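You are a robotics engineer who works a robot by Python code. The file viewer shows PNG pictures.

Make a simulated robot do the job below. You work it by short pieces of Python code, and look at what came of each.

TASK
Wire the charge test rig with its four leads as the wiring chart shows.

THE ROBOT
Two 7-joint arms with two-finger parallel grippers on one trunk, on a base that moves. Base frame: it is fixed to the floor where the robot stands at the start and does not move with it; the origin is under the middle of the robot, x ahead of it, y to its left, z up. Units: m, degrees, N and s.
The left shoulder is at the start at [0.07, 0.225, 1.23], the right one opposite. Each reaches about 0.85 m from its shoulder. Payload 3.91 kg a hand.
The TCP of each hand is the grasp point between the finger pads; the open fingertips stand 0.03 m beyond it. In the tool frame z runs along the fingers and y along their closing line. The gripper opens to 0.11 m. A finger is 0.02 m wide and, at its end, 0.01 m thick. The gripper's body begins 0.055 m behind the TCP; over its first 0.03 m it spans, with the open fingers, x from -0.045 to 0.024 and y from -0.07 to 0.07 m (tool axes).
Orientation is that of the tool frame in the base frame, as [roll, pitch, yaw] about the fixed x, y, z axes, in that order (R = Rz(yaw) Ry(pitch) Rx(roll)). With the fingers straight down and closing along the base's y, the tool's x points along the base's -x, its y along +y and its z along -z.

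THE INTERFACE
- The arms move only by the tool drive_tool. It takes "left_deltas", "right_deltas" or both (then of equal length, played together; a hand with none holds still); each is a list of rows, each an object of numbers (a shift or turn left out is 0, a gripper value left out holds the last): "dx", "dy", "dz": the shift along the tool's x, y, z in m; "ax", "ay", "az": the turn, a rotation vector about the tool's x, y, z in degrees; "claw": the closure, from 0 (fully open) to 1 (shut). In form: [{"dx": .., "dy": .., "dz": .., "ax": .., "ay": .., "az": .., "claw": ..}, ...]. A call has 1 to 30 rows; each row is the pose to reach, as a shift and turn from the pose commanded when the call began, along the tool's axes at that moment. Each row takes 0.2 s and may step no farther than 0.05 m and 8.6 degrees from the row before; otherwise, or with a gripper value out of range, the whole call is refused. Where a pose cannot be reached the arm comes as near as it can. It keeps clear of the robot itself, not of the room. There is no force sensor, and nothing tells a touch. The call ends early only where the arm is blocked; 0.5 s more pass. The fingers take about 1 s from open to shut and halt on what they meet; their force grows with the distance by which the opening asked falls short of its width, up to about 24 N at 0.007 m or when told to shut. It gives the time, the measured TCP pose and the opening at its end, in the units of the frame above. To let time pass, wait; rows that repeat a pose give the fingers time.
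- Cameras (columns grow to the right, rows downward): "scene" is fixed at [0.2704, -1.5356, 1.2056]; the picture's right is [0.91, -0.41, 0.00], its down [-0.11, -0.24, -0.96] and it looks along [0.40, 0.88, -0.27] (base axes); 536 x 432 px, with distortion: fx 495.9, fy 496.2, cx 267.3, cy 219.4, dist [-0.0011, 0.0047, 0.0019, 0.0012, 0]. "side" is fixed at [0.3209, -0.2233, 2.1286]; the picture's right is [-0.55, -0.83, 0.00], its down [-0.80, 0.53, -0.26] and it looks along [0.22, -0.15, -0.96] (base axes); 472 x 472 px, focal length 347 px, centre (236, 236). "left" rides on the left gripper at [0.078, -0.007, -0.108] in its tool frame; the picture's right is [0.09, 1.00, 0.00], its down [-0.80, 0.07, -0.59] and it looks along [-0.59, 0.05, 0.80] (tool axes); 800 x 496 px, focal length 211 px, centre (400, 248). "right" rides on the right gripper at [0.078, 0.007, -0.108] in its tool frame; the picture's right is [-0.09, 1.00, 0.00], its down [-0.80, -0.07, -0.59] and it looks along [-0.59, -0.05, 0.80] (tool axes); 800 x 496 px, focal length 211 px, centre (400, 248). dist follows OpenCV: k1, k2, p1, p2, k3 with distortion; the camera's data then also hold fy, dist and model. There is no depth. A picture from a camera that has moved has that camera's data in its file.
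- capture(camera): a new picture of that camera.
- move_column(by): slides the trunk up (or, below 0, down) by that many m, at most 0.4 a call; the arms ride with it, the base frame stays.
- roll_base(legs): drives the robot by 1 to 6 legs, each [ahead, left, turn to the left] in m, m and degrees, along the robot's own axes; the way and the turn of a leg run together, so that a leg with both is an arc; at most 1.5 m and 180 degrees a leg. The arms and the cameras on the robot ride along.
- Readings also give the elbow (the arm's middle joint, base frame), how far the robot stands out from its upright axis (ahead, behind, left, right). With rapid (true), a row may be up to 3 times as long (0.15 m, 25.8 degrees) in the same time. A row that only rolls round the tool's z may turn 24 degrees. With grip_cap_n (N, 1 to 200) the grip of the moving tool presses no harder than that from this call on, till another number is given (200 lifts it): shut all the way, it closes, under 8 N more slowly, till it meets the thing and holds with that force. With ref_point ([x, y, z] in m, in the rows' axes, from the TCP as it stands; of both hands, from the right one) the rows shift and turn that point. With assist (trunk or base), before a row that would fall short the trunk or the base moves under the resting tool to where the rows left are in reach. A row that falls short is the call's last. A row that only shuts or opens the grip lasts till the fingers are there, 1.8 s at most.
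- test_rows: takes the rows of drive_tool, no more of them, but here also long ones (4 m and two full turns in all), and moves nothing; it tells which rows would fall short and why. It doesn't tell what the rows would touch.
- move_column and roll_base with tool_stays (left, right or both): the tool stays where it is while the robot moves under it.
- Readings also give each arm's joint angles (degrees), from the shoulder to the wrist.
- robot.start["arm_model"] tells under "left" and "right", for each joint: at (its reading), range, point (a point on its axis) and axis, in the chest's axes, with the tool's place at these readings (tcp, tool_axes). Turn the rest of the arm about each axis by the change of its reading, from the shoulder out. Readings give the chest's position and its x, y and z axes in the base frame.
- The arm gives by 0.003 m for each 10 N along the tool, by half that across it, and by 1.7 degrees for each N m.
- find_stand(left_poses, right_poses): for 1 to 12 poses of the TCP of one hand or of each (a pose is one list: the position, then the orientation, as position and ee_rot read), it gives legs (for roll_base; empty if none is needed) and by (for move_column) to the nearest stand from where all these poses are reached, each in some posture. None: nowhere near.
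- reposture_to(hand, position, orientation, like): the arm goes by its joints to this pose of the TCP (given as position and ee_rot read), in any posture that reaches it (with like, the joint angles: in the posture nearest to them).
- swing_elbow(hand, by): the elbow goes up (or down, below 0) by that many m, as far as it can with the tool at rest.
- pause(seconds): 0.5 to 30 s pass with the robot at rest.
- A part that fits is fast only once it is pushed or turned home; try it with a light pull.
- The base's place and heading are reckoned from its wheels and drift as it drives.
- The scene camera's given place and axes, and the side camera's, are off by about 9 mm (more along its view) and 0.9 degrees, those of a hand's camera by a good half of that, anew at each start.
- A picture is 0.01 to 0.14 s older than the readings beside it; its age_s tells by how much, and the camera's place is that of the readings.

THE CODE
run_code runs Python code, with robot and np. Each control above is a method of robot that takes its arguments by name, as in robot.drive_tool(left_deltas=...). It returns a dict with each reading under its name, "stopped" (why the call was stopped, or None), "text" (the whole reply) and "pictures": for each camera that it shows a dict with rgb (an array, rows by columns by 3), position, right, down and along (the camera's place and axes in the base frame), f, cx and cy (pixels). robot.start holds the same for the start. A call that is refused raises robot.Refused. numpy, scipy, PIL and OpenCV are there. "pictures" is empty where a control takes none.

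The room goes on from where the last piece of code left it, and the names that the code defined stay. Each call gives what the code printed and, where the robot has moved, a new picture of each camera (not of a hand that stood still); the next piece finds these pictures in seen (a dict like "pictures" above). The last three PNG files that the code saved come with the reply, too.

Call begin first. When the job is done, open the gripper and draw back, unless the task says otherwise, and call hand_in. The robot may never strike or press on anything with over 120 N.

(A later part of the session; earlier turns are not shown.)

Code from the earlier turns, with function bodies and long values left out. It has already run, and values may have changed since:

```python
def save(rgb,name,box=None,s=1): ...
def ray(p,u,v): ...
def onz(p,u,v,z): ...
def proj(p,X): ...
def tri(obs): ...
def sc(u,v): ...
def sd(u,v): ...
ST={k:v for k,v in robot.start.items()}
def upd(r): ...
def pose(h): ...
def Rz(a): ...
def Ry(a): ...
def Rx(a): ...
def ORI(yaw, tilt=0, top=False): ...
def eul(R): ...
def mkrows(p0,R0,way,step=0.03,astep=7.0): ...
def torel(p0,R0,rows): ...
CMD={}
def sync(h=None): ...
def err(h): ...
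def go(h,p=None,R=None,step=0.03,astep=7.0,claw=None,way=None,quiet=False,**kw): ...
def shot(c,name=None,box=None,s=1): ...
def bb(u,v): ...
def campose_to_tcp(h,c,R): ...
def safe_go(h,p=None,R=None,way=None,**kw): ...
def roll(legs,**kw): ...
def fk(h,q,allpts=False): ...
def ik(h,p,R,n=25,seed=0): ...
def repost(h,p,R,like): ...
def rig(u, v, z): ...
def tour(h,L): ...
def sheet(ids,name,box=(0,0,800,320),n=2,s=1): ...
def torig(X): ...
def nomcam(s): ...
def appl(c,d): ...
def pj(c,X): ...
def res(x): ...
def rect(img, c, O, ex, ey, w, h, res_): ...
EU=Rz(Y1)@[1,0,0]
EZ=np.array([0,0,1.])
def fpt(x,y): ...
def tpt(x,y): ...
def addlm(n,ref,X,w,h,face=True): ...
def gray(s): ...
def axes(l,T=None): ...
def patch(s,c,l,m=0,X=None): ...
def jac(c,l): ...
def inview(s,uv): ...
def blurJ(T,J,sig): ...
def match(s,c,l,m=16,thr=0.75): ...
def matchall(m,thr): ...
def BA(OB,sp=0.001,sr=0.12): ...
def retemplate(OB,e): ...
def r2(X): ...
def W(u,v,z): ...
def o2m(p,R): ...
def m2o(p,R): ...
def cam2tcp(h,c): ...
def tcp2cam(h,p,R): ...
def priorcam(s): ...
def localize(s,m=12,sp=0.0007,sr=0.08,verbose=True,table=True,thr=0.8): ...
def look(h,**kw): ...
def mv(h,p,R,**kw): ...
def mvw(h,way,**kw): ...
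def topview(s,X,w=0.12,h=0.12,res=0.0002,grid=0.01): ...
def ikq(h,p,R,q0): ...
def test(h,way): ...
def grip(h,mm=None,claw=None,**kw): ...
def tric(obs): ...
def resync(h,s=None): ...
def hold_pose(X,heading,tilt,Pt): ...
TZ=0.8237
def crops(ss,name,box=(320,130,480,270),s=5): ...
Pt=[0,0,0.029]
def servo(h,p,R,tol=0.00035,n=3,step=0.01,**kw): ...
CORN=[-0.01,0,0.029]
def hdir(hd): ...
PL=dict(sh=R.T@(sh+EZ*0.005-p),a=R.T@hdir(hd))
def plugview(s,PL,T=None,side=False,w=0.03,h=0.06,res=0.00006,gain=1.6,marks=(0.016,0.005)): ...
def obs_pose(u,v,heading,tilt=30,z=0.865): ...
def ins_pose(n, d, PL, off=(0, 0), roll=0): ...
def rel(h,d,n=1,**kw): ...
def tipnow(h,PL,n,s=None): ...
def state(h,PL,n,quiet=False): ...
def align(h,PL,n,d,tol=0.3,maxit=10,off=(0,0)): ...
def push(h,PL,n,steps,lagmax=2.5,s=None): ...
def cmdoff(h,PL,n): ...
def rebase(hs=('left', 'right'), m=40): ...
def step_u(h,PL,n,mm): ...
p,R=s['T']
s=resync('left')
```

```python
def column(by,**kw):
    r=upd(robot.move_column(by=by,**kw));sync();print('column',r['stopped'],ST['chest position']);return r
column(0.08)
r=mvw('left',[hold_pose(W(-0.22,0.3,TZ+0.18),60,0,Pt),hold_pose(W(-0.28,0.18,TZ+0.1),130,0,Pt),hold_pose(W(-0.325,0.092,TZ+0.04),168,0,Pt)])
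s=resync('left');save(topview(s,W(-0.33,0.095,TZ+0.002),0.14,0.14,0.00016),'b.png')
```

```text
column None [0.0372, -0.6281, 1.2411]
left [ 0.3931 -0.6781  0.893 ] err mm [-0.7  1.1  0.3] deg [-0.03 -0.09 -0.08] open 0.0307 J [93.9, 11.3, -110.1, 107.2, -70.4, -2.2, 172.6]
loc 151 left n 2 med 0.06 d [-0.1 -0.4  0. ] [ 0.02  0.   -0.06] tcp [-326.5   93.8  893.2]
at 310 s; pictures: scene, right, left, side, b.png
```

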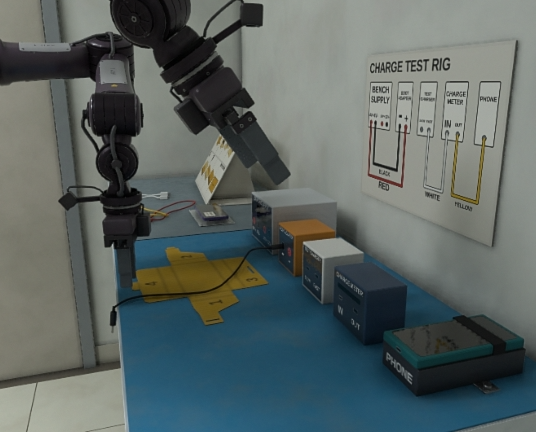

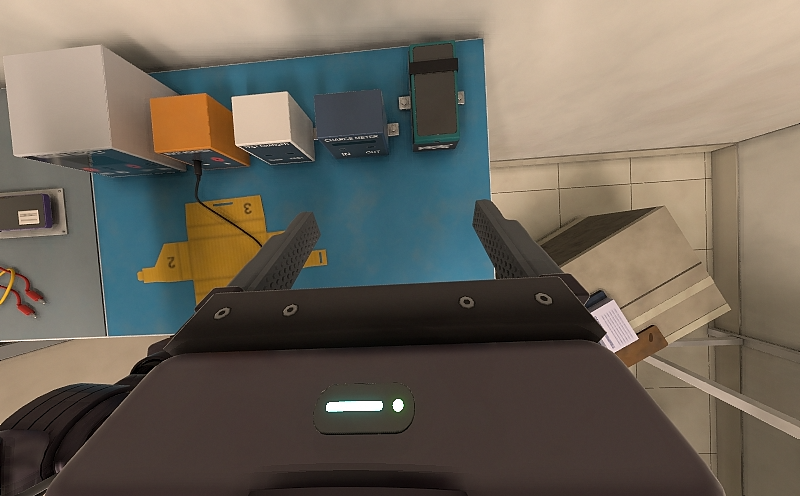

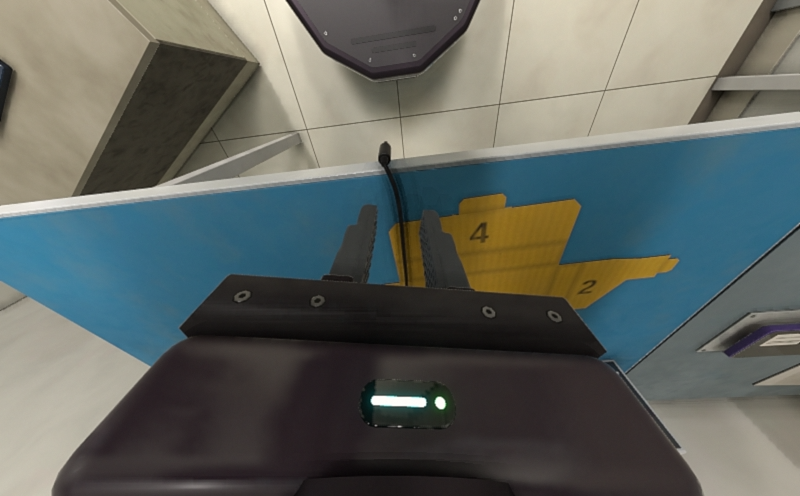

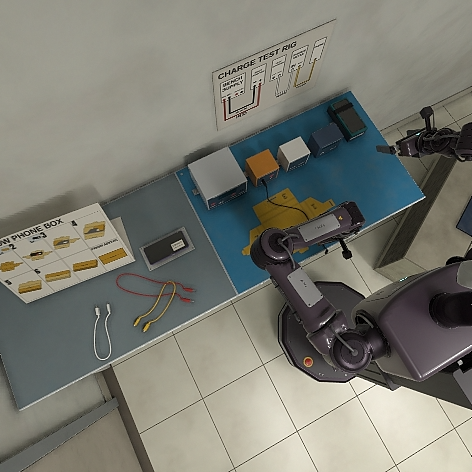

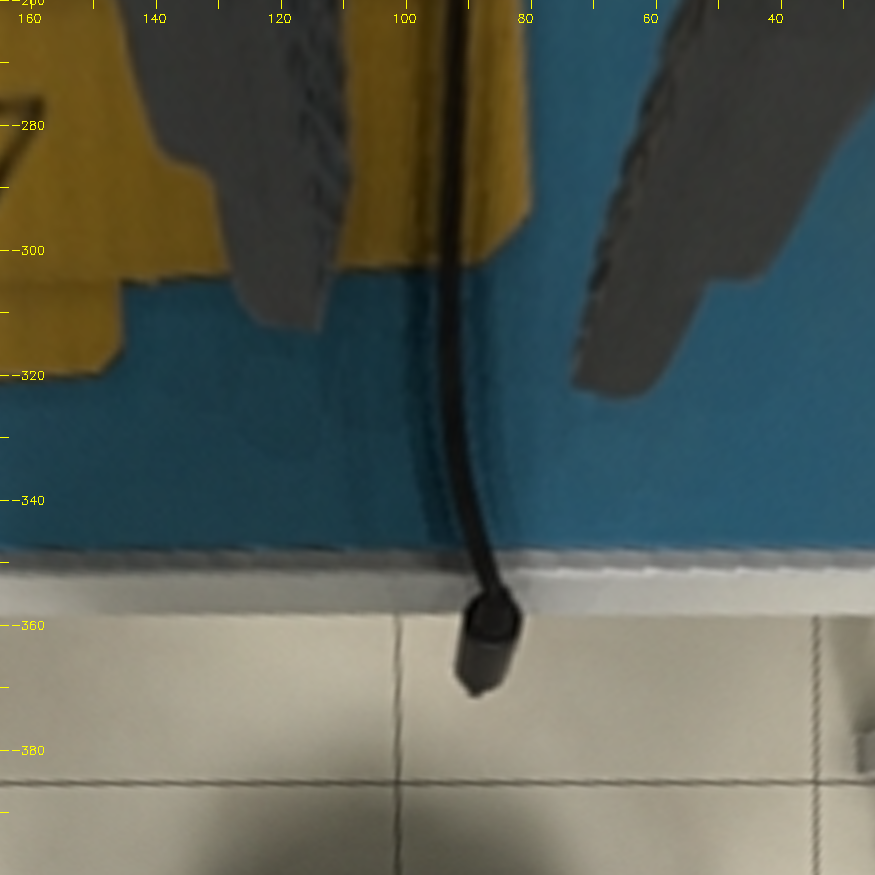

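```python
mv('left',*hold_pose(W(-0.326,0.0925,TZ+0.0015),168,0,Pt),step=0.01)
grip('left',claw=1)
mvw('left',[hold_pose(W(-0.326,0.0925,TZ+0.08),168,0,Pt),hold_pose(W(-0.24,0.27,TZ+0.085),90,0,Pt),hold_pose(W(-0.17,0.38,TZ+0.08),10,0,Pt)],step=0.02)
print(ST['left_opening']);s=look('left')
```

```text
left [ 0.3939 -0.6785  0.8538] err mm [ 1.   0.1 -0.4] deg [-0.03 -0.09 -0.18] open 0.0307 J [90.4, 9.5, -113.9, 103.4, -66.7, -5.3, 170.4]
grip left 2.8 None
left [ 0.5854 -0.4127  0.9321] err mm [ 1.3  0.5 -0.6] deg [-0.09 -0.2   0.02] open 0.0028 J [108.3, 44.4, -126.0, 90.9, -66.5, 12.4, -35.2]
0.0028
loc 152 left n 10 med 0.15 d [-0.4 -0.8 -0. ] [ 0.01  0.03 -0.  ] tcp [-168.7  380.6  931.8]
at 321 s; pictures: scene, left, side
```

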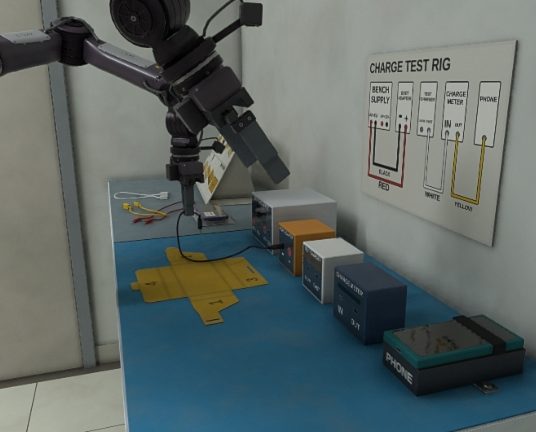

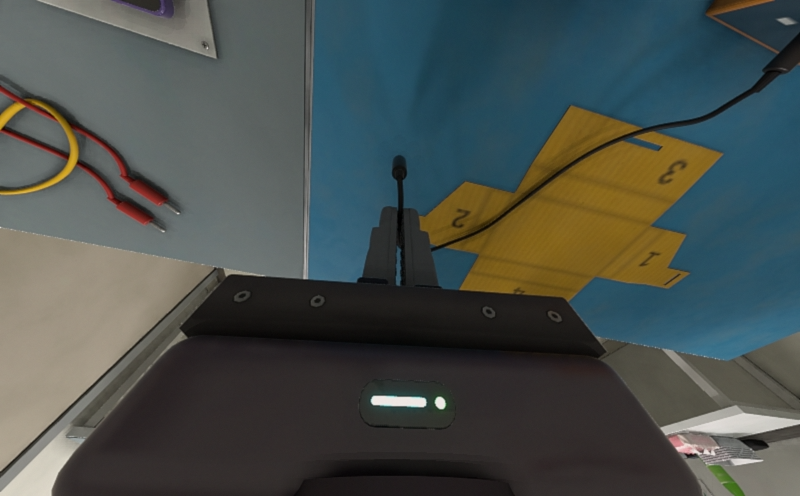

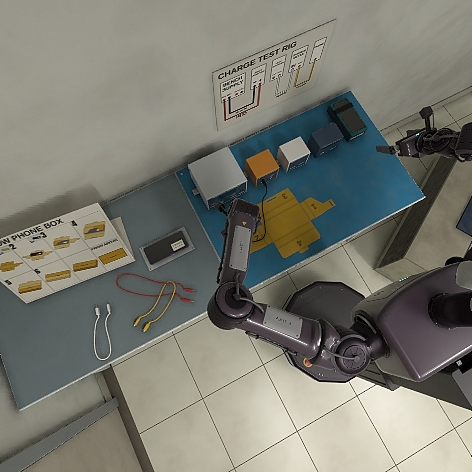

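```python
mvw('left',[hold_pose(W(-0.125,0.375,TZ+0.06),5,45,Pt),hold_pose(W(-0.135,0.375,TZ+0.035),5,45,Pt),hold_pose(W(-0.16,0.375,TZ+0.012),5,35,Pt)],step=0.008)
s0=look('left')
grip('left',30)
mv('left',*hold_pose(W(-0.13,0.375,TZ+0.06),0,45,Pt),step=0.015)
s=resync('left');save(np.hstack([topview(x,W(-0.12,0.375,TZ+0.005),0.12,0.14,0.00016) for x in(s0,s)]),'b.png')
```

```text
left [ 0.5791 -0.4199  0.8601] err mm [ 2.3 -1.1  0.6] deg [-0.17 -0.19 -0.09] open 0.0028 J [86.9, 62.6, -119.4, 111.0, -32.0, -37.5, -52.0]
loc 153 left n 10 med 0.19 d [-1.2  0.1 -0.7] [ 0.04  0.12 -0.09] tcp [-175.5  374.1  859.9]
grip left 29.9 None
left [ 0.6043 -0.4198  0.9047] err mm [1.5 0.9 0.5] deg [-0.05 -0.4  -0.18] open 0.0299 J [89.1, 68.3, -120.1, 114.2, -19.1, -38.4, -66.9]
loc 154 left n 24 med 0.08 d [-0.4 -0.2 -0.6] [-0.03 -0.01 -0.05] tcp [-149.4  376.2  905.1]
at 328 s; pictures: scene, left, side, b.png
```

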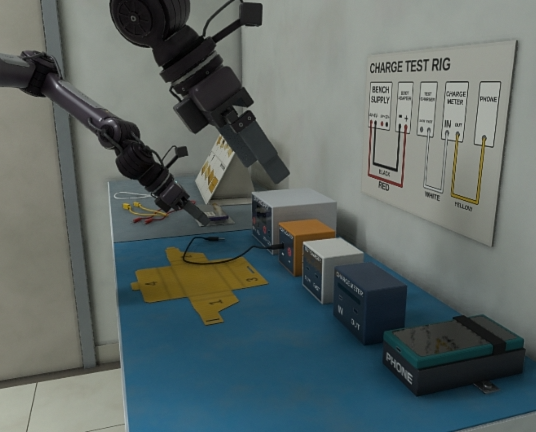

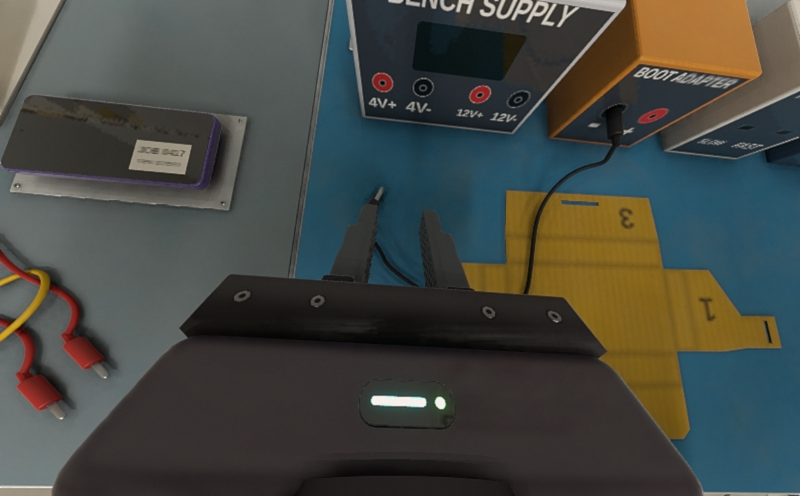

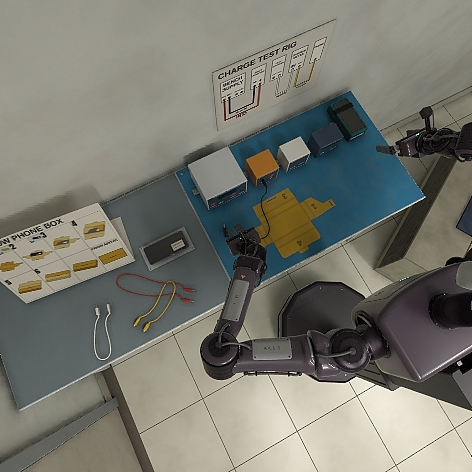

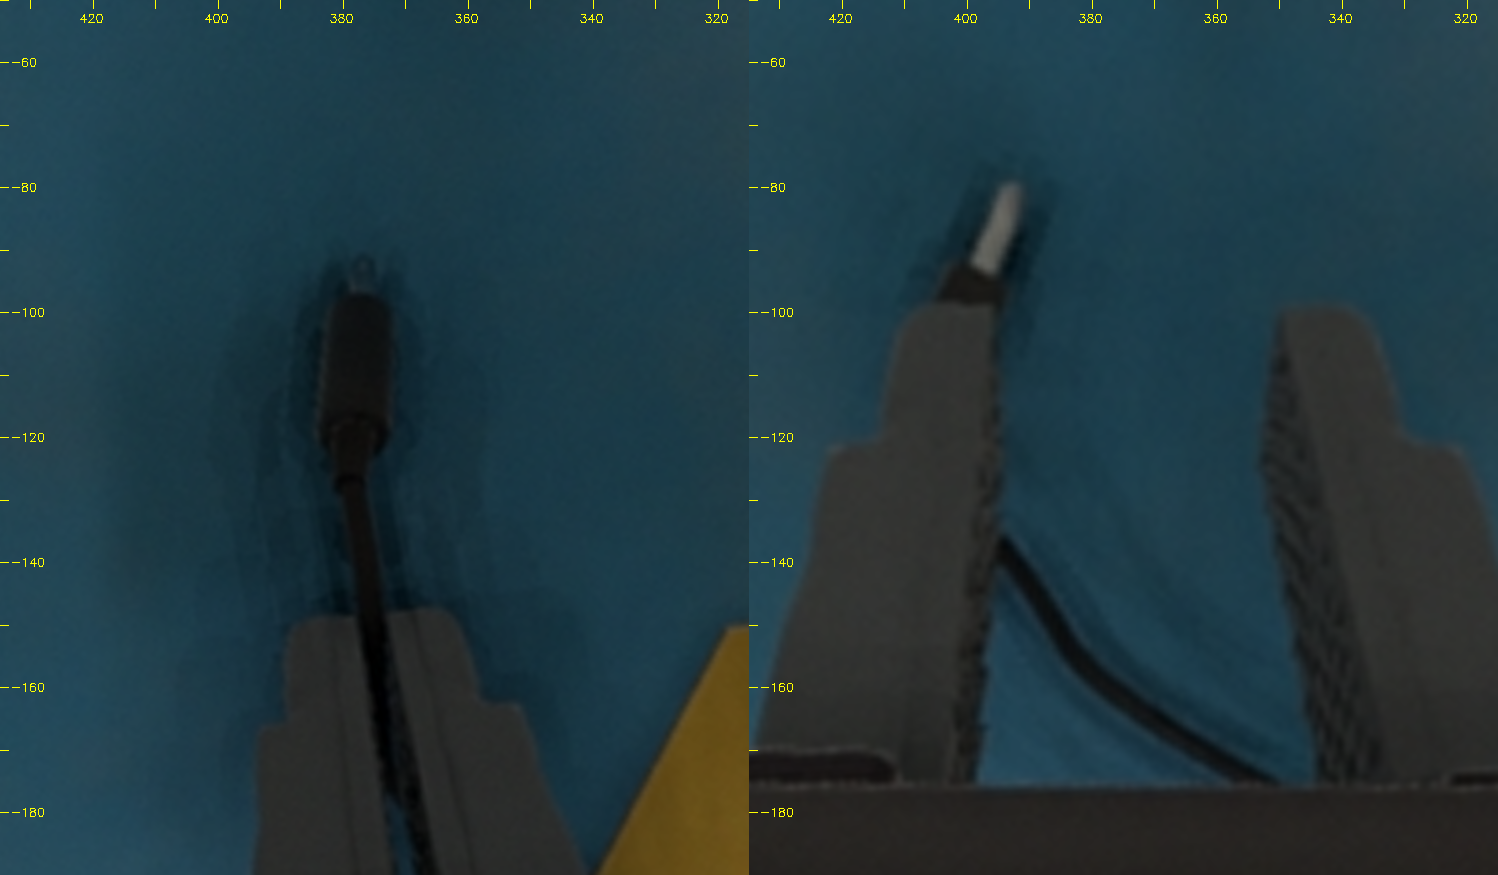

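```python
sh=W(-0.0935,0.3978,TZ);hd=-19.4
s=servo('left',*hold_pose(sh-hdir(hd)*0.019+EZ*0.02,hd,45,CORN),n=1)
save(np.clip(topview(s,W(-0.10,0.40,TZ+.005),0.08,0.08,0.0001)*1.6,0,255),'b.png');print(ST['left_elbow'],ST['left_joint angles'])
```

```text
servo 155 n 18 err uvz [-0.15 -0.99 -1.02] [-0.1  -0.01  0.35]
[0.2846, -0.1523, 1.2268] [86.9, 69.0, -123.3, 100.7, -8.9, -12.6, -88.1]
at 329 s; pictures: scene, left, side, b.png
```

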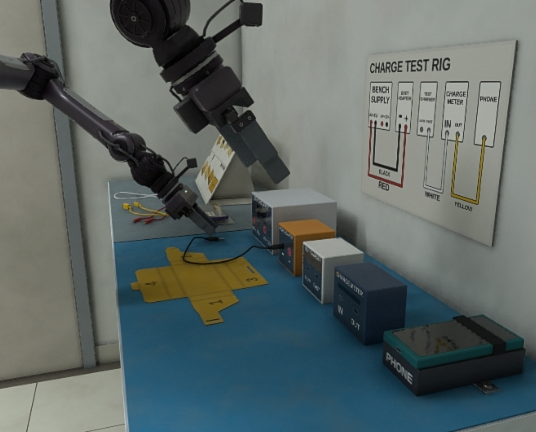

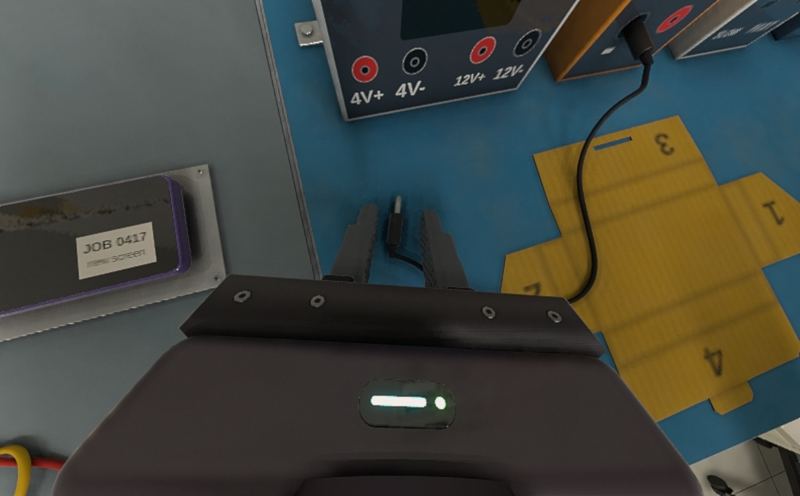

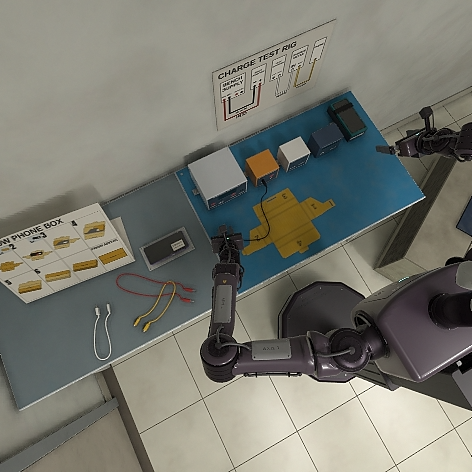

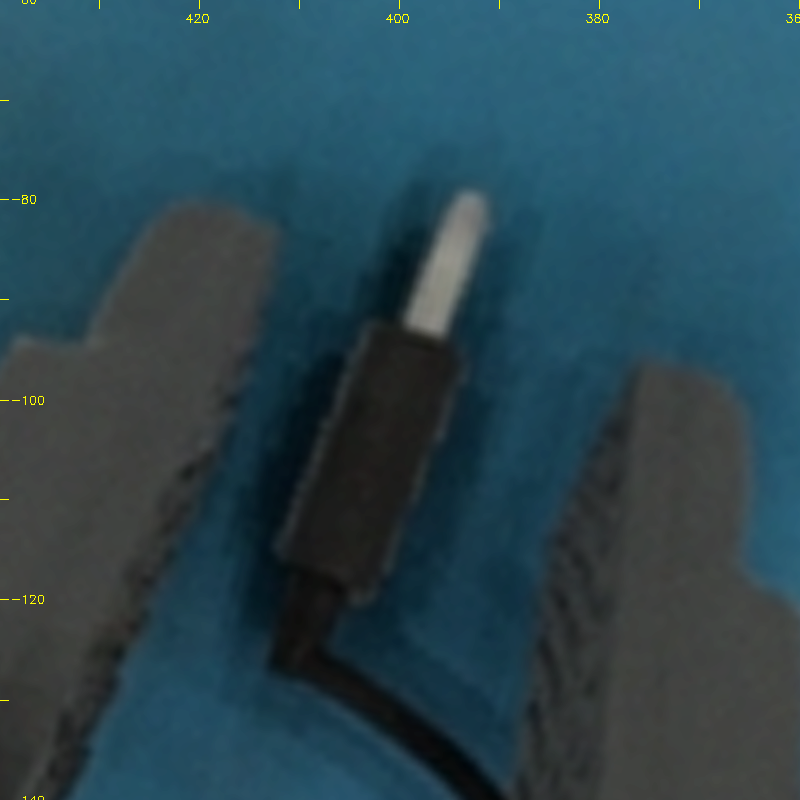

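```python
def pick45(h,sh,hd,axis_h,back=0.018,clear=0.001,tilt=45,L=0.0152):
    X=sh-hdir(hd)*back
    s=servo(h,*hold_pose(X+EZ*0.008,hd,tilt,CORN),n=1)
    s=servo(h,*hold_pose(X+EZ*clear,hd,tilt,CORN),n=2,tol=0.0007)
    grip(h,claw=1.0);upd(robot.pause(seconds=0.5));sa=look(h);p,R=sa['T'];CMD[h]=m2o(p,R)
    PL=dict(sh=R.T@(sh+EZ*axis_h-p),a=R.T@hdir(hd),len=L);print(PL)
    PL['sh'][1]=0;PL['a'][1]=0;PL['a']/=np.linalg.norm(PL['a'])
    mv(h,p+EZ*0.04,R,step=0.012);sb=look(h);print('open',ST[h+'_opening'])
    return PL,sa,sb
sh=W(-0.094,0.398,TZ-0.0003);hd=-20.9
PL,sa,sb=pick45('left',sh,hd,0.005)
print(test('left',[m2o(*ins_pose('4-',0.03,PL)),m2o(*ins_pose('4-',-0.02,PL))]))
mv('left',*ins_pose('4-',0.05,PL),step=0.015);sc_=resync('left')
save(np.hstack([plugview(x,PL,gain=2) for x in(sa,sb,sc_)]),'a.png')
```

```text
servo 156 n 16 err uvz [ 0.4  -0.42 -0.37] [-0.1   0.13 -0.26]
 servo 157 n 14 err uvz [-0.35  0.78 -0.4 ] [-0.12  0.1  -0.26]
 servo 158 n 14 err uvz [ 0.27 -0.1  -0.08] [ 0.34 -0.07  0.28]
grip left 9.5 None
loc 159 left n 14 med 0.12 d [-1.1  1.2  0.7] [0.07 0.04 0.01] tcp [-123.2  408.4  851.9]
{'sh': array([ 0.0054, -0.0003,  0.0385]), 'a': array([0.7093, 0.005 , 0.7049]), 'len': 0.0152}
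left [ 0.635  -0.3917  0.8936] err mm [ 0.8 -0.8  1.7] deg [0.16 0.05 0.06] open 0.0095 J [89.2, 71.3, -121.2, 102.6, -13.4, -11.2, -89.2]
loc 160 left n 19 med 0.14 d [-0.5  0.7  0.1] [ 0.07  0.03 -0.01] tcp [-123.4  408.6  892.9]
open 0.0095
every row is in reach
left [ 0.6702 -0.4434  0.8926] err mm [ 0.4 -1.4  1.6] deg [ 0.07  0.01 -0.21] open 0.0095 J [85.3, 56.4, -114.5, 99.5, -22.8, -33.5, -63.2]
loc 161 left n 20 med 0.09 d [-1.2  0.1  0.1] [ 0.01 -0.02 -0.08] tcp [-81.2 361.9 892.3]
at 336 s; pictures: scene, left, side, a.png
```

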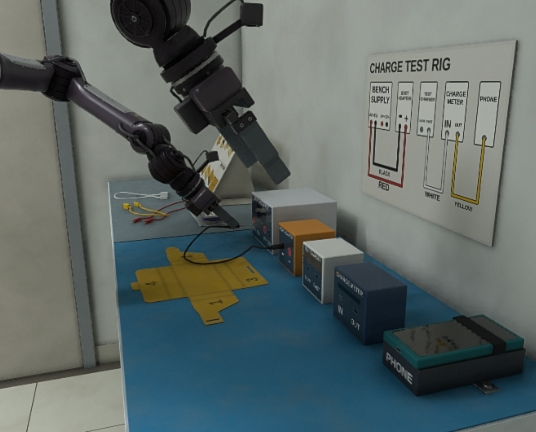

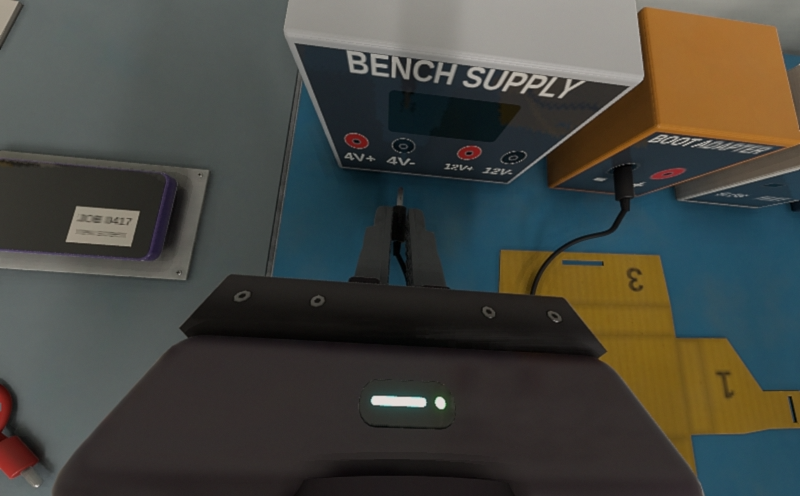

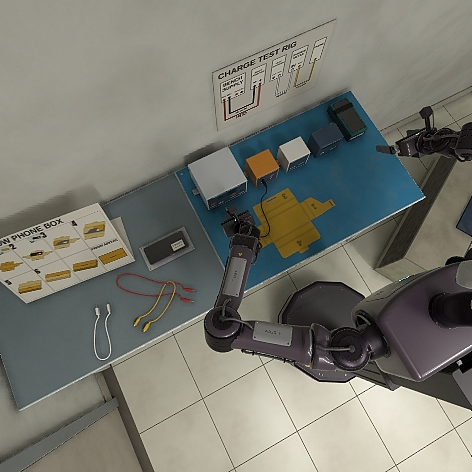

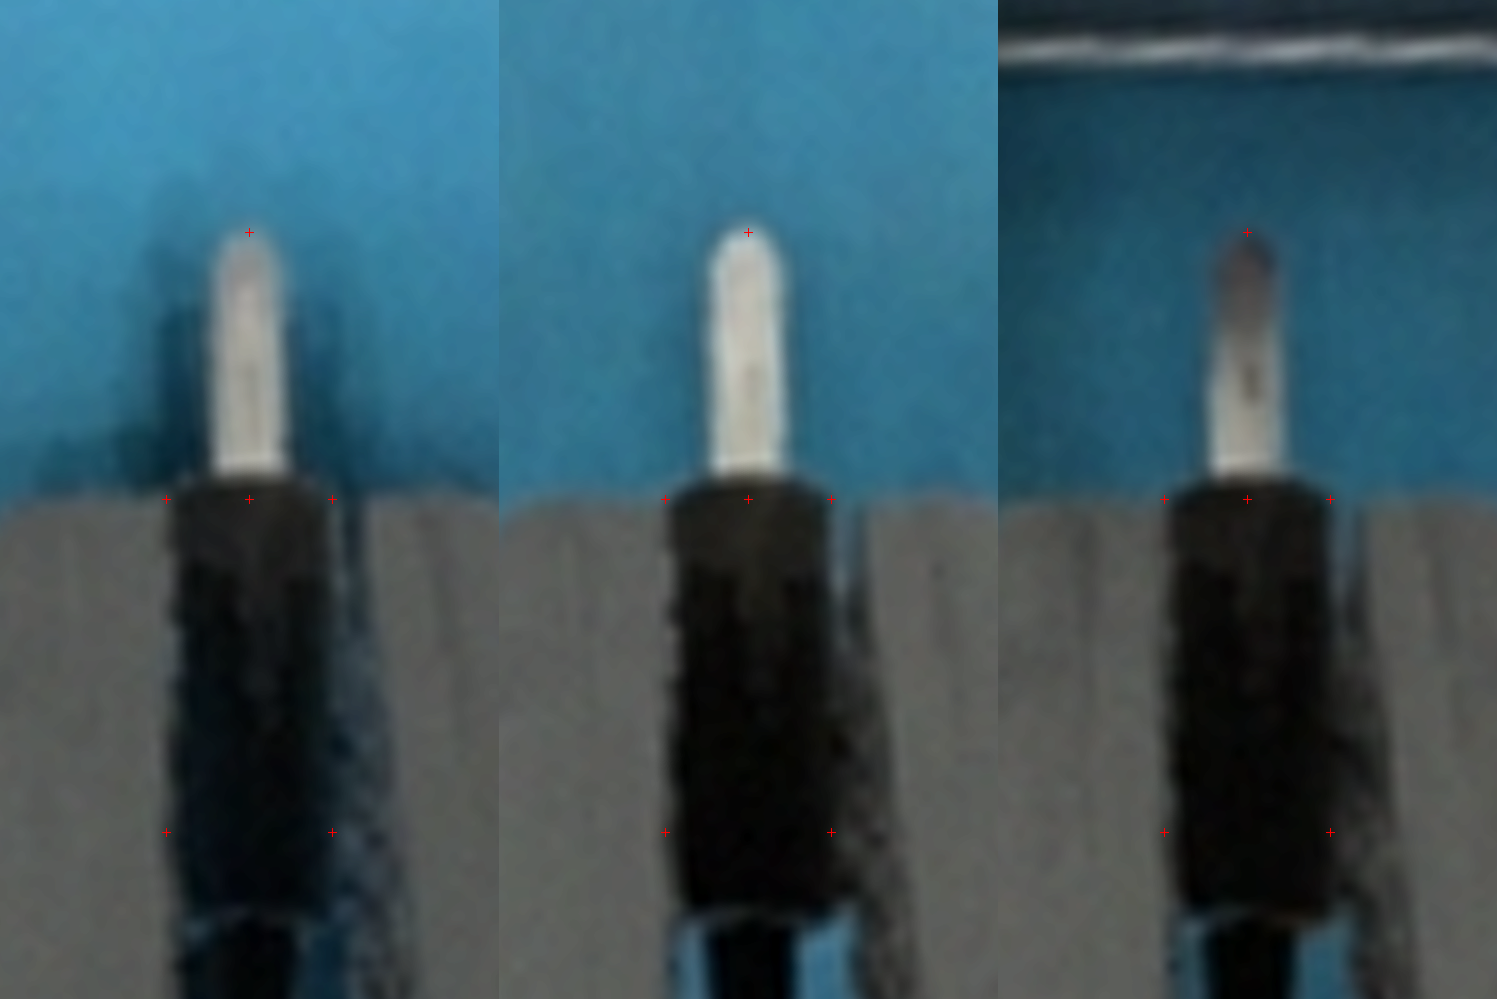

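```python
PL['len']=0.0163
go('left',*m2o(*ins_pose('4-',0.022,PL)),step=0.01);upd(robot.pause(seconds=0.5))
s=align('left',PL,'4-',0.018,tol=0.45,maxit=6)
out=push('left',PL,'4-',[2,2,2,3,3,3],s=s,lagmax=3)
save(np.hstack([plugview(x,PL,res=0.0001,gain=2) for x in out[::2]+out[-1:]]),'a.png');print(cmdoff('left',PL,'4-'))
```

```text
left [ 0.6984 -0.4462  0.8916] err mm [ 0.8 -0.6  0.6] deg [ 0.    0.02 -0.38] open 0.0095 J [86.4, 52.3, -115.1, 93.2, -23.5, -30.0, -62.0]
  id 162 n 11 shoulder u, tip v z [-21.63   0.36   0.06] yaw,pitch,roll [-0.18  0.02 -0.01] open 9.5
  id 163 n 11 shoulder u, tip v z [-19.05  -0.16   0.18] yaw,pitch,roll [-0.18  0.01 -0.01] open 9.5
  id 164 n 11 shoulder u, tip v z [-17.72   0.53  -0.72] yaw,pitch,roll [-0.2   0.01 -0.01] open 9.5
  id 165 n 11 shoulder u, tip v z [-17.8   -0.25   0.44] yaw,pitch,roll [-0.17  0.03 -0.  ] open 9.5
  id 166 n 12 shoulder u, tip v z [-16.84  -0.64   0.43] yaw,pitch,roll [-0.19 -0.   -0.01] open 9.5
     sent 2 lag 1.03
  id 167 n 10 shoulder u, tip v z [-15.02   0.01  -0.16] yaw,pitch,roll [-0.19 -0.    0.  ] open 9.5
     sent 4 lag 1.22
  id 168 n 10 shoulder u, tip v z [-13.62  -0.15   0.42] yaw,pitch,roll [-0.15  0.12 -0.  ] open 9.5
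     sent 6 lag 1.82
  id 169 n 10 shoulder u, tip v z [-11.2   -0.2    0.56] yaw,pitch,roll [-0.11  0.09  0.02] open 9.5
     sent 9 lag 2.39
  id 170 n 10 shoulder u, tip v z [-8.48 -0.16  0.56] yaw,pitch,roll [-0.2   0.06 -0.01] open 9.5
     sent 12 lag 2.67
  id 171 n 10 shoulder u, tip v z [-6.36 -0.15  0.61] yaw,pitch,roll [0.28 0.03 0.05] open 9.5
     sent 15 lag 3.56
[-3.2  -0.59  0.32]
at 349 s; pictures: scene, left, side, a.png
```

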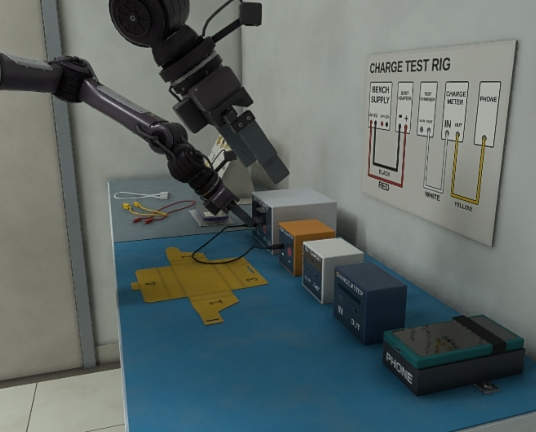

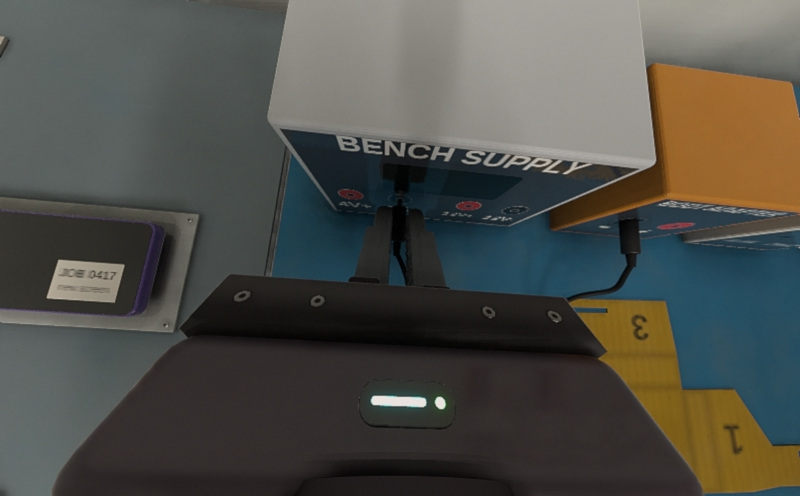

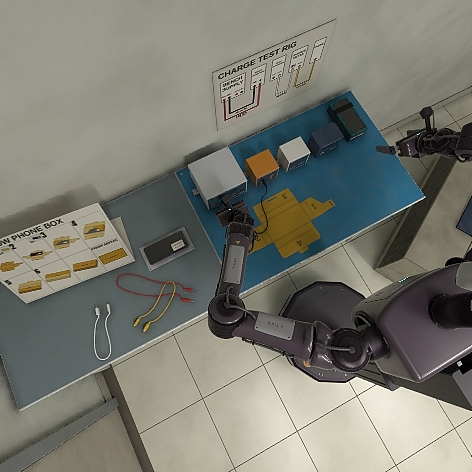

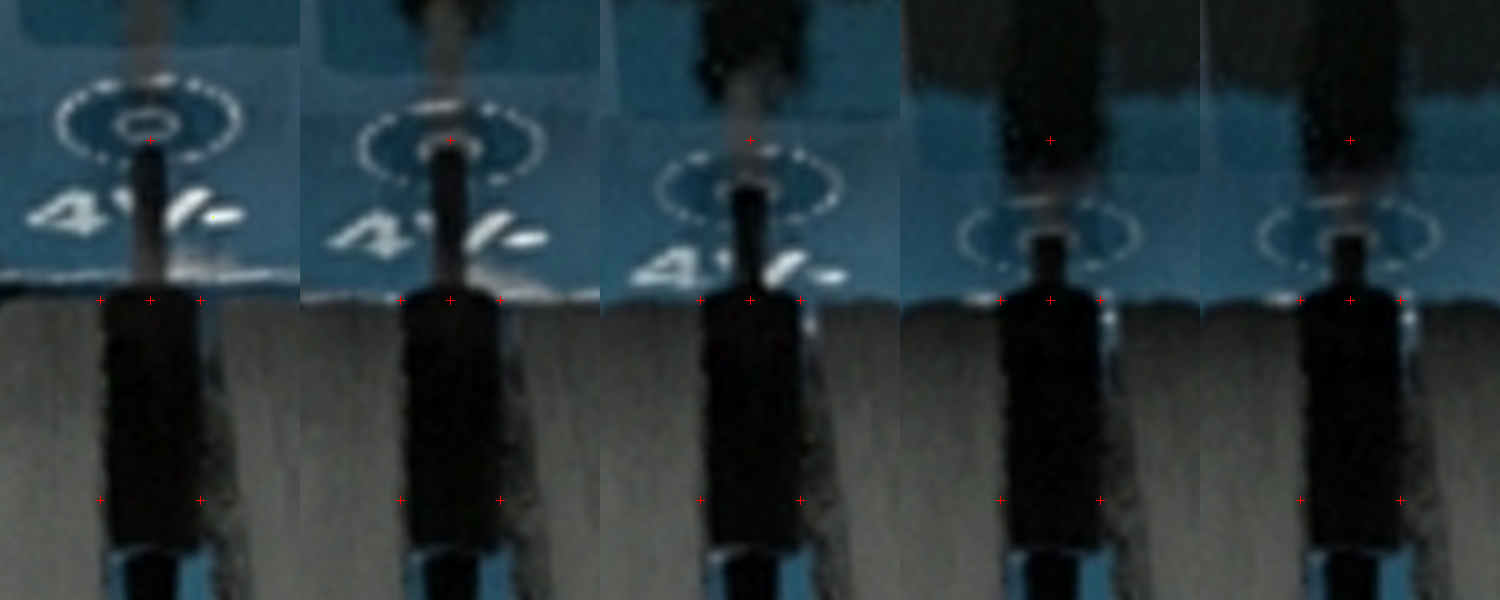

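```python
def home(h,PL,n,exp,maxlag=9,st=1.5):
    s=state(h,PL,n,quiet=True);out=[s];still=0
    for k in range(16):
        u=s['e'][0];s=step_u(h,PL,n,st);out.append(s);lag=cmdoff(h,PL,n)[0]-s['e'][0]
        still=still+1 if s['e'][0]-u<0.15 else 0
        if s['e'][0]>exp-0.9 and still>=1 and lag>4: print('hard stop');return out,True
        if lag>maxlag or s['e'][0]>exp+1.8: print('lag/overrun limit');return out,False
    return out,False
def pulltest(h,PL,n,s,pull=2.0):
    u=s['e'][0];lag=cmdoff(h,PL,n)[0]-u
    step_u(h,PL,n,-lag);s2=step_u(h,PL,n,-pull);s3=step_u(h,PL,n,pull+0.5)
    print('moved under pull',round(s2['e'][0]-u,2),'final',round(s3['e'][0]-u,2));return s2['e'][0]-u
out,ok=home('left',PL,'4-',-0.2)
if ok: pulltest('left',PL,'4-',out[-1])
save(np.hstack([plugview(x,PL,res=0.0001,gain=2.5) for x in out[-5:]]),'a.png')
```

```text
id 173 n 9 shoulder u, tip v z [-5.52 -0.15  0.56] yaw,pitch,roll [ 0.16 -0.28  0.04] open 9.5
     cmd [-1.7  -0.59  0.32]
  id 174 n 9 shoulder u, tip v z [-4.65 -0.16  0.49] yaw,pitch,roll [ 0.18 -0.24  0.05] open 9.5
     cmd [-0.2  -0.59  0.32]
  id 175 n 9 shoulder u, tip v z [-4.52 -0.14  0.49] yaw,pitch,roll [ 0.18 -0.46  0.1 ] open 9.5
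     cmd [ 1.3  -0.59  0.32]
  id 176 n 9 shoulder u, tip v z [-1.87 -0.13  0.37] yaw,pitch,roll [ 0.25 -0.21  0.08] open 9.5
     cmd [ 2.8  -0.59  0.32]
  id 177 n 7 shoulder u, tip v z [-0.2  -0.12  0.34] yaw,pitch,roll [ 0.19 -0.47  0.09] open 9.5
     cmd [ 4.3  -0.59  0.32]
  id 178 n 7 shoulder u, tip v z [-0.18 -0.1   0.3 ] yaw,pitch,roll [ 0.18 -0.49  0.14] open 9.5
     cmd [ 5.8  -0.59  0.32]
hard stop
  id 179 n 6 shoulder u, tip v z [-0.13 -0.11  0.31] yaw,pitch,roll [ 0.19 -0.07 -0.02] open 9.5
     cmd [-0.18 -0.59  0.32]
  id 180 n 6 shoulder u, tip v z [-0.17 -0.09  0.39] yaw,pitch,roll [ 0.27  0.15 -0.04] open 9.5
     cmd [-2.18 -0.59  0.32]
  id 181 n 6 shoulder u, tip v z [-0.16 -0.07  0.39] yaw,pitch,roll [ 0.22  0.11 -0.06] open 9.5
     cmd [ 0.32 -0.59  0.32]
moved under pull 0.01 final 0.02
at 358 s; pictures: scene, left, side, a.png
```

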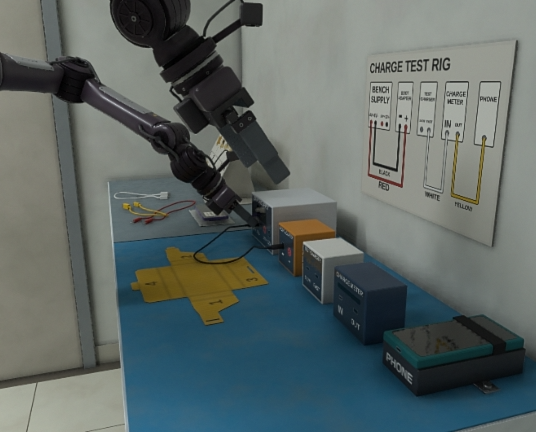

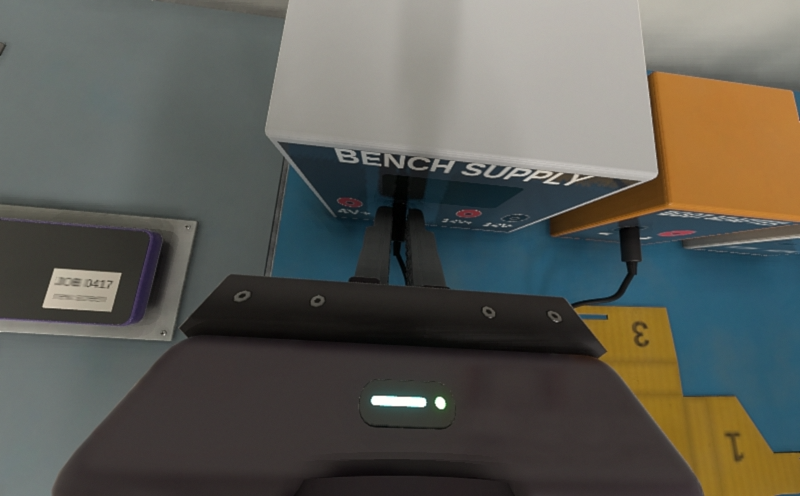

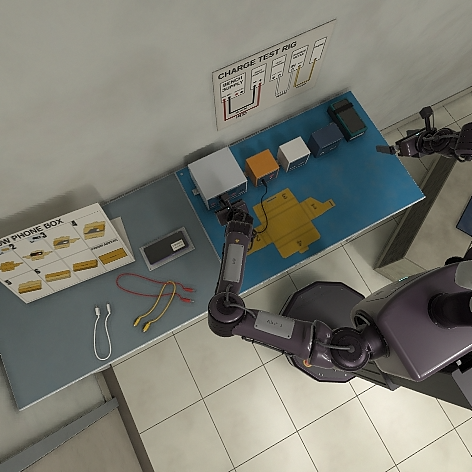

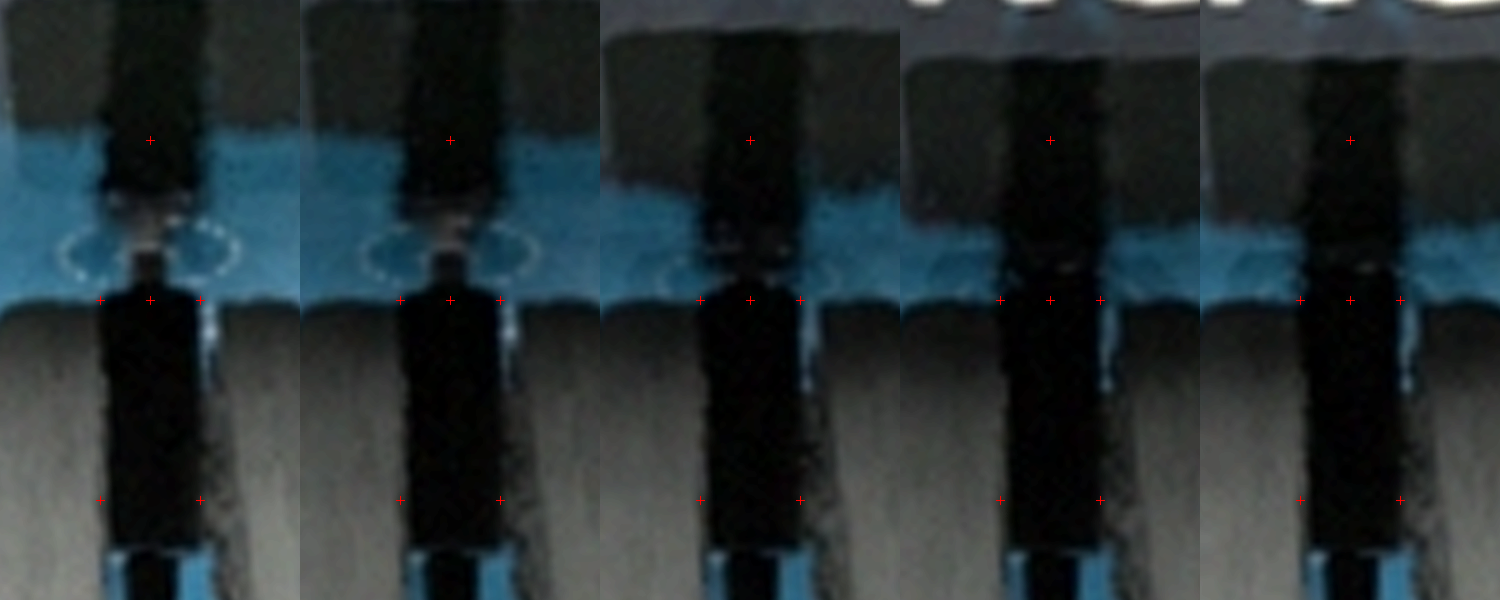

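```python
def release(h,mm=22):
    grip(h,mm);s=resync(h);p,R=s['T']
    mv(h,p-EU*0.012+EZ*0.04,R,step=0.01);return look(h)
s=release('left');save(s['rgb'],'a.png',(300,110,500,270),4)
mv('left',*hold_pose(W(-0.15,0.42,TZ+0.16),0,35,Pt))
grip('left',claw=0)
mv('left',*hold_pose(W(-0.27,0.70,TZ+0.13),0,25,Pt))
s=look('left');save(topview(s,W(-0.18,0.76,TZ),0.55,0.40,0.0004,0.025),'b.png')
```

```text
grip left 21.4 None
loc 182 left n 8 med 0.06 d [-0.7  0.1  0. ] [-0.04  0.05 -0.14] tcp [-31.9 362.3 890.5]
left [ 0.7078 -0.4467  0.9308] err mm [0.9 0.  0.3] deg [ 0.08 -0.13 -0.13] open 0.0214 J [89.5, 53.3, -111.2, 94.5, -30.6, -29.2, -60.1]
loc 183 left n 3 med 0.03 d [-0.5  1.  -0.4] [-0.03 -0.   -0.02] tcp [-43.6 362.7 931.2]
left [ 0.5936 -0.3736  1.0071] err mm [ 1.1  0.4 -0.4] deg [ 0.14 -0.22  0.04] open 0.0214 J [103.5, 76.8, -107.6, 118.0, -56.5, -21.6, -54.8]
grip left 110.0 None
left [ 0.5147 -0.0818  0.9806] err mm [ 1.3 -0.3  0.6] deg [ 0.08 -0.11 -0.24] open 0.11 J [99.8, 103.6, -100.9, 92.0, -63.8, 2.7, -101.6]
loc 184 left n 6 med 0.27 d [-0.7 -0.2  0. ] [ 0.07 -0.05 -0.08] tcp [-280.6  701.4  980.5]
at 367 s; pictures: scene, left, side, a.png, b.png
```

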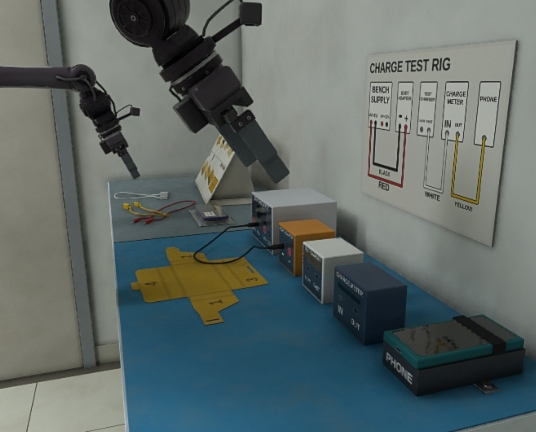

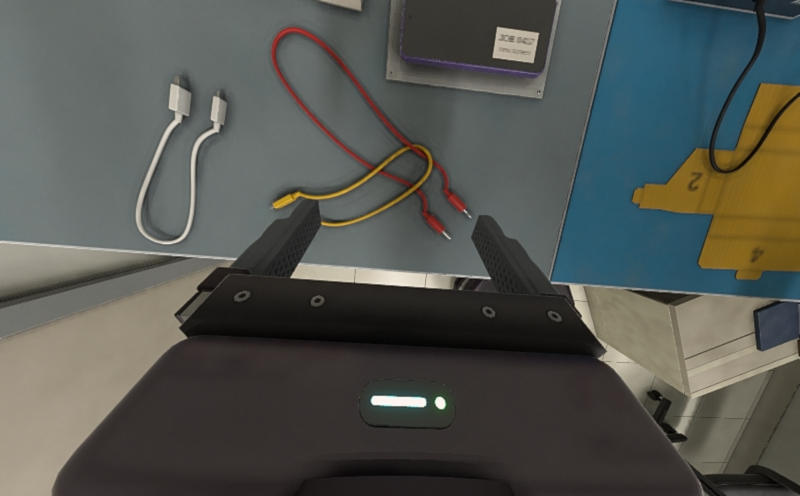

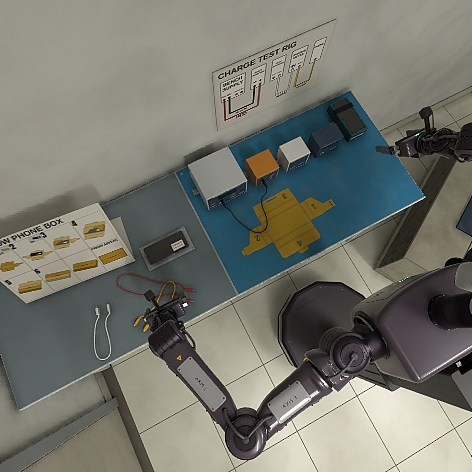

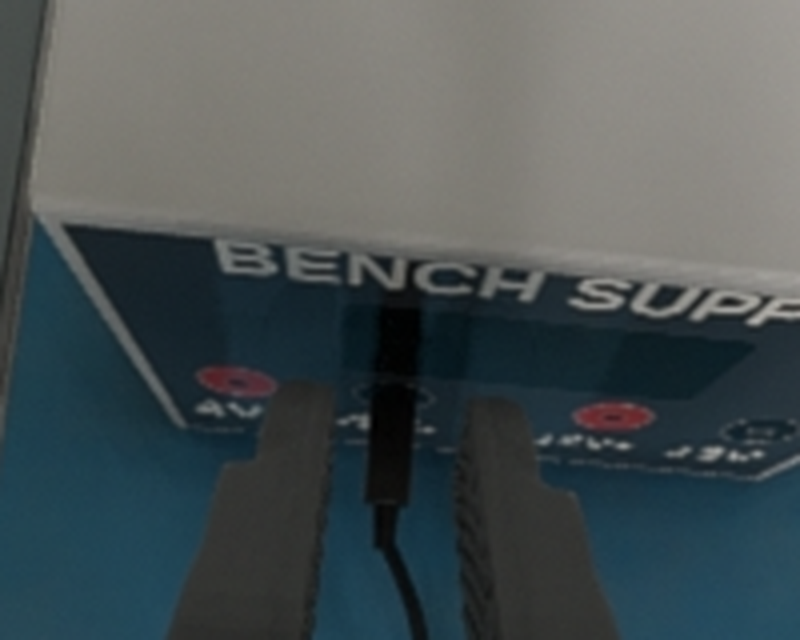

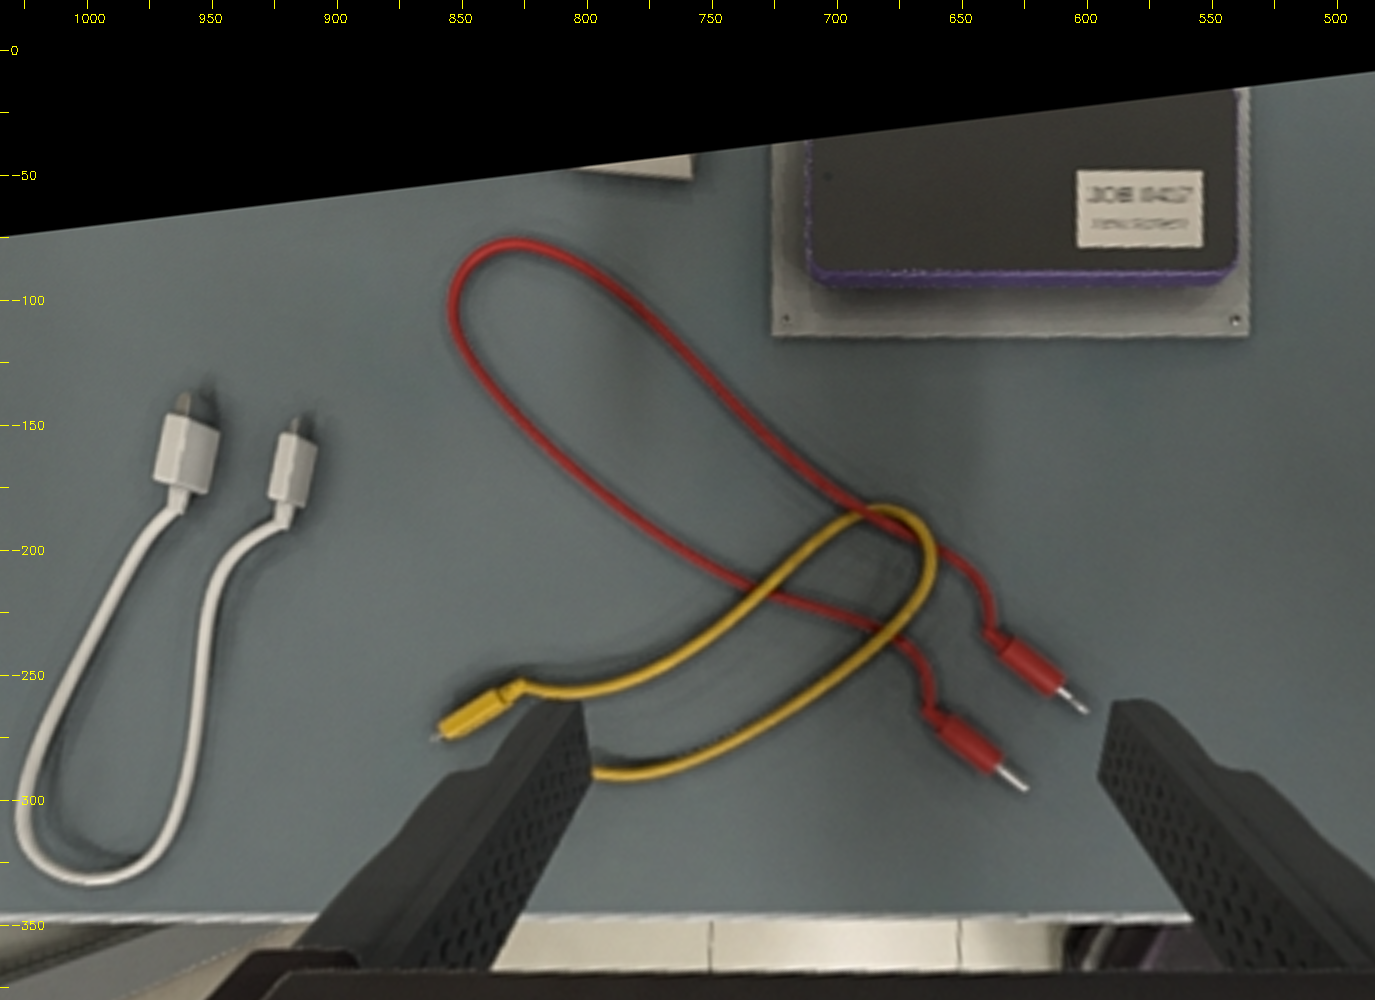

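```python
s_top=s
grip('left',26)
mv('left',*hold_pose(W(-0.158,0.725,TZ+0.03),48,0,Pt))
s=resync('left');save(np.hstack([topview(x,W(-0.18,0.70,TZ+0.002),0.14,0.14,0.0002) for x in(s_top,s)]),'b.png')
```

```text
grip left 26.2 None
left [ 0.6432 -0.0705  0.884 ] err mm [3.4 2.  1.3] deg [-0.15 -0.13 -0.28] open 0.0262 J [67.6, 44.7, -0.5, 3.7, -52.7, -69.3, -123.9]
loc 185 left n 0 med 9.0 d [0. 0. 0.] [0. 0. 0.] tcp [-155.4  726.4  884.3]
at 374 s; pictures: scene, left, side, b.png
```

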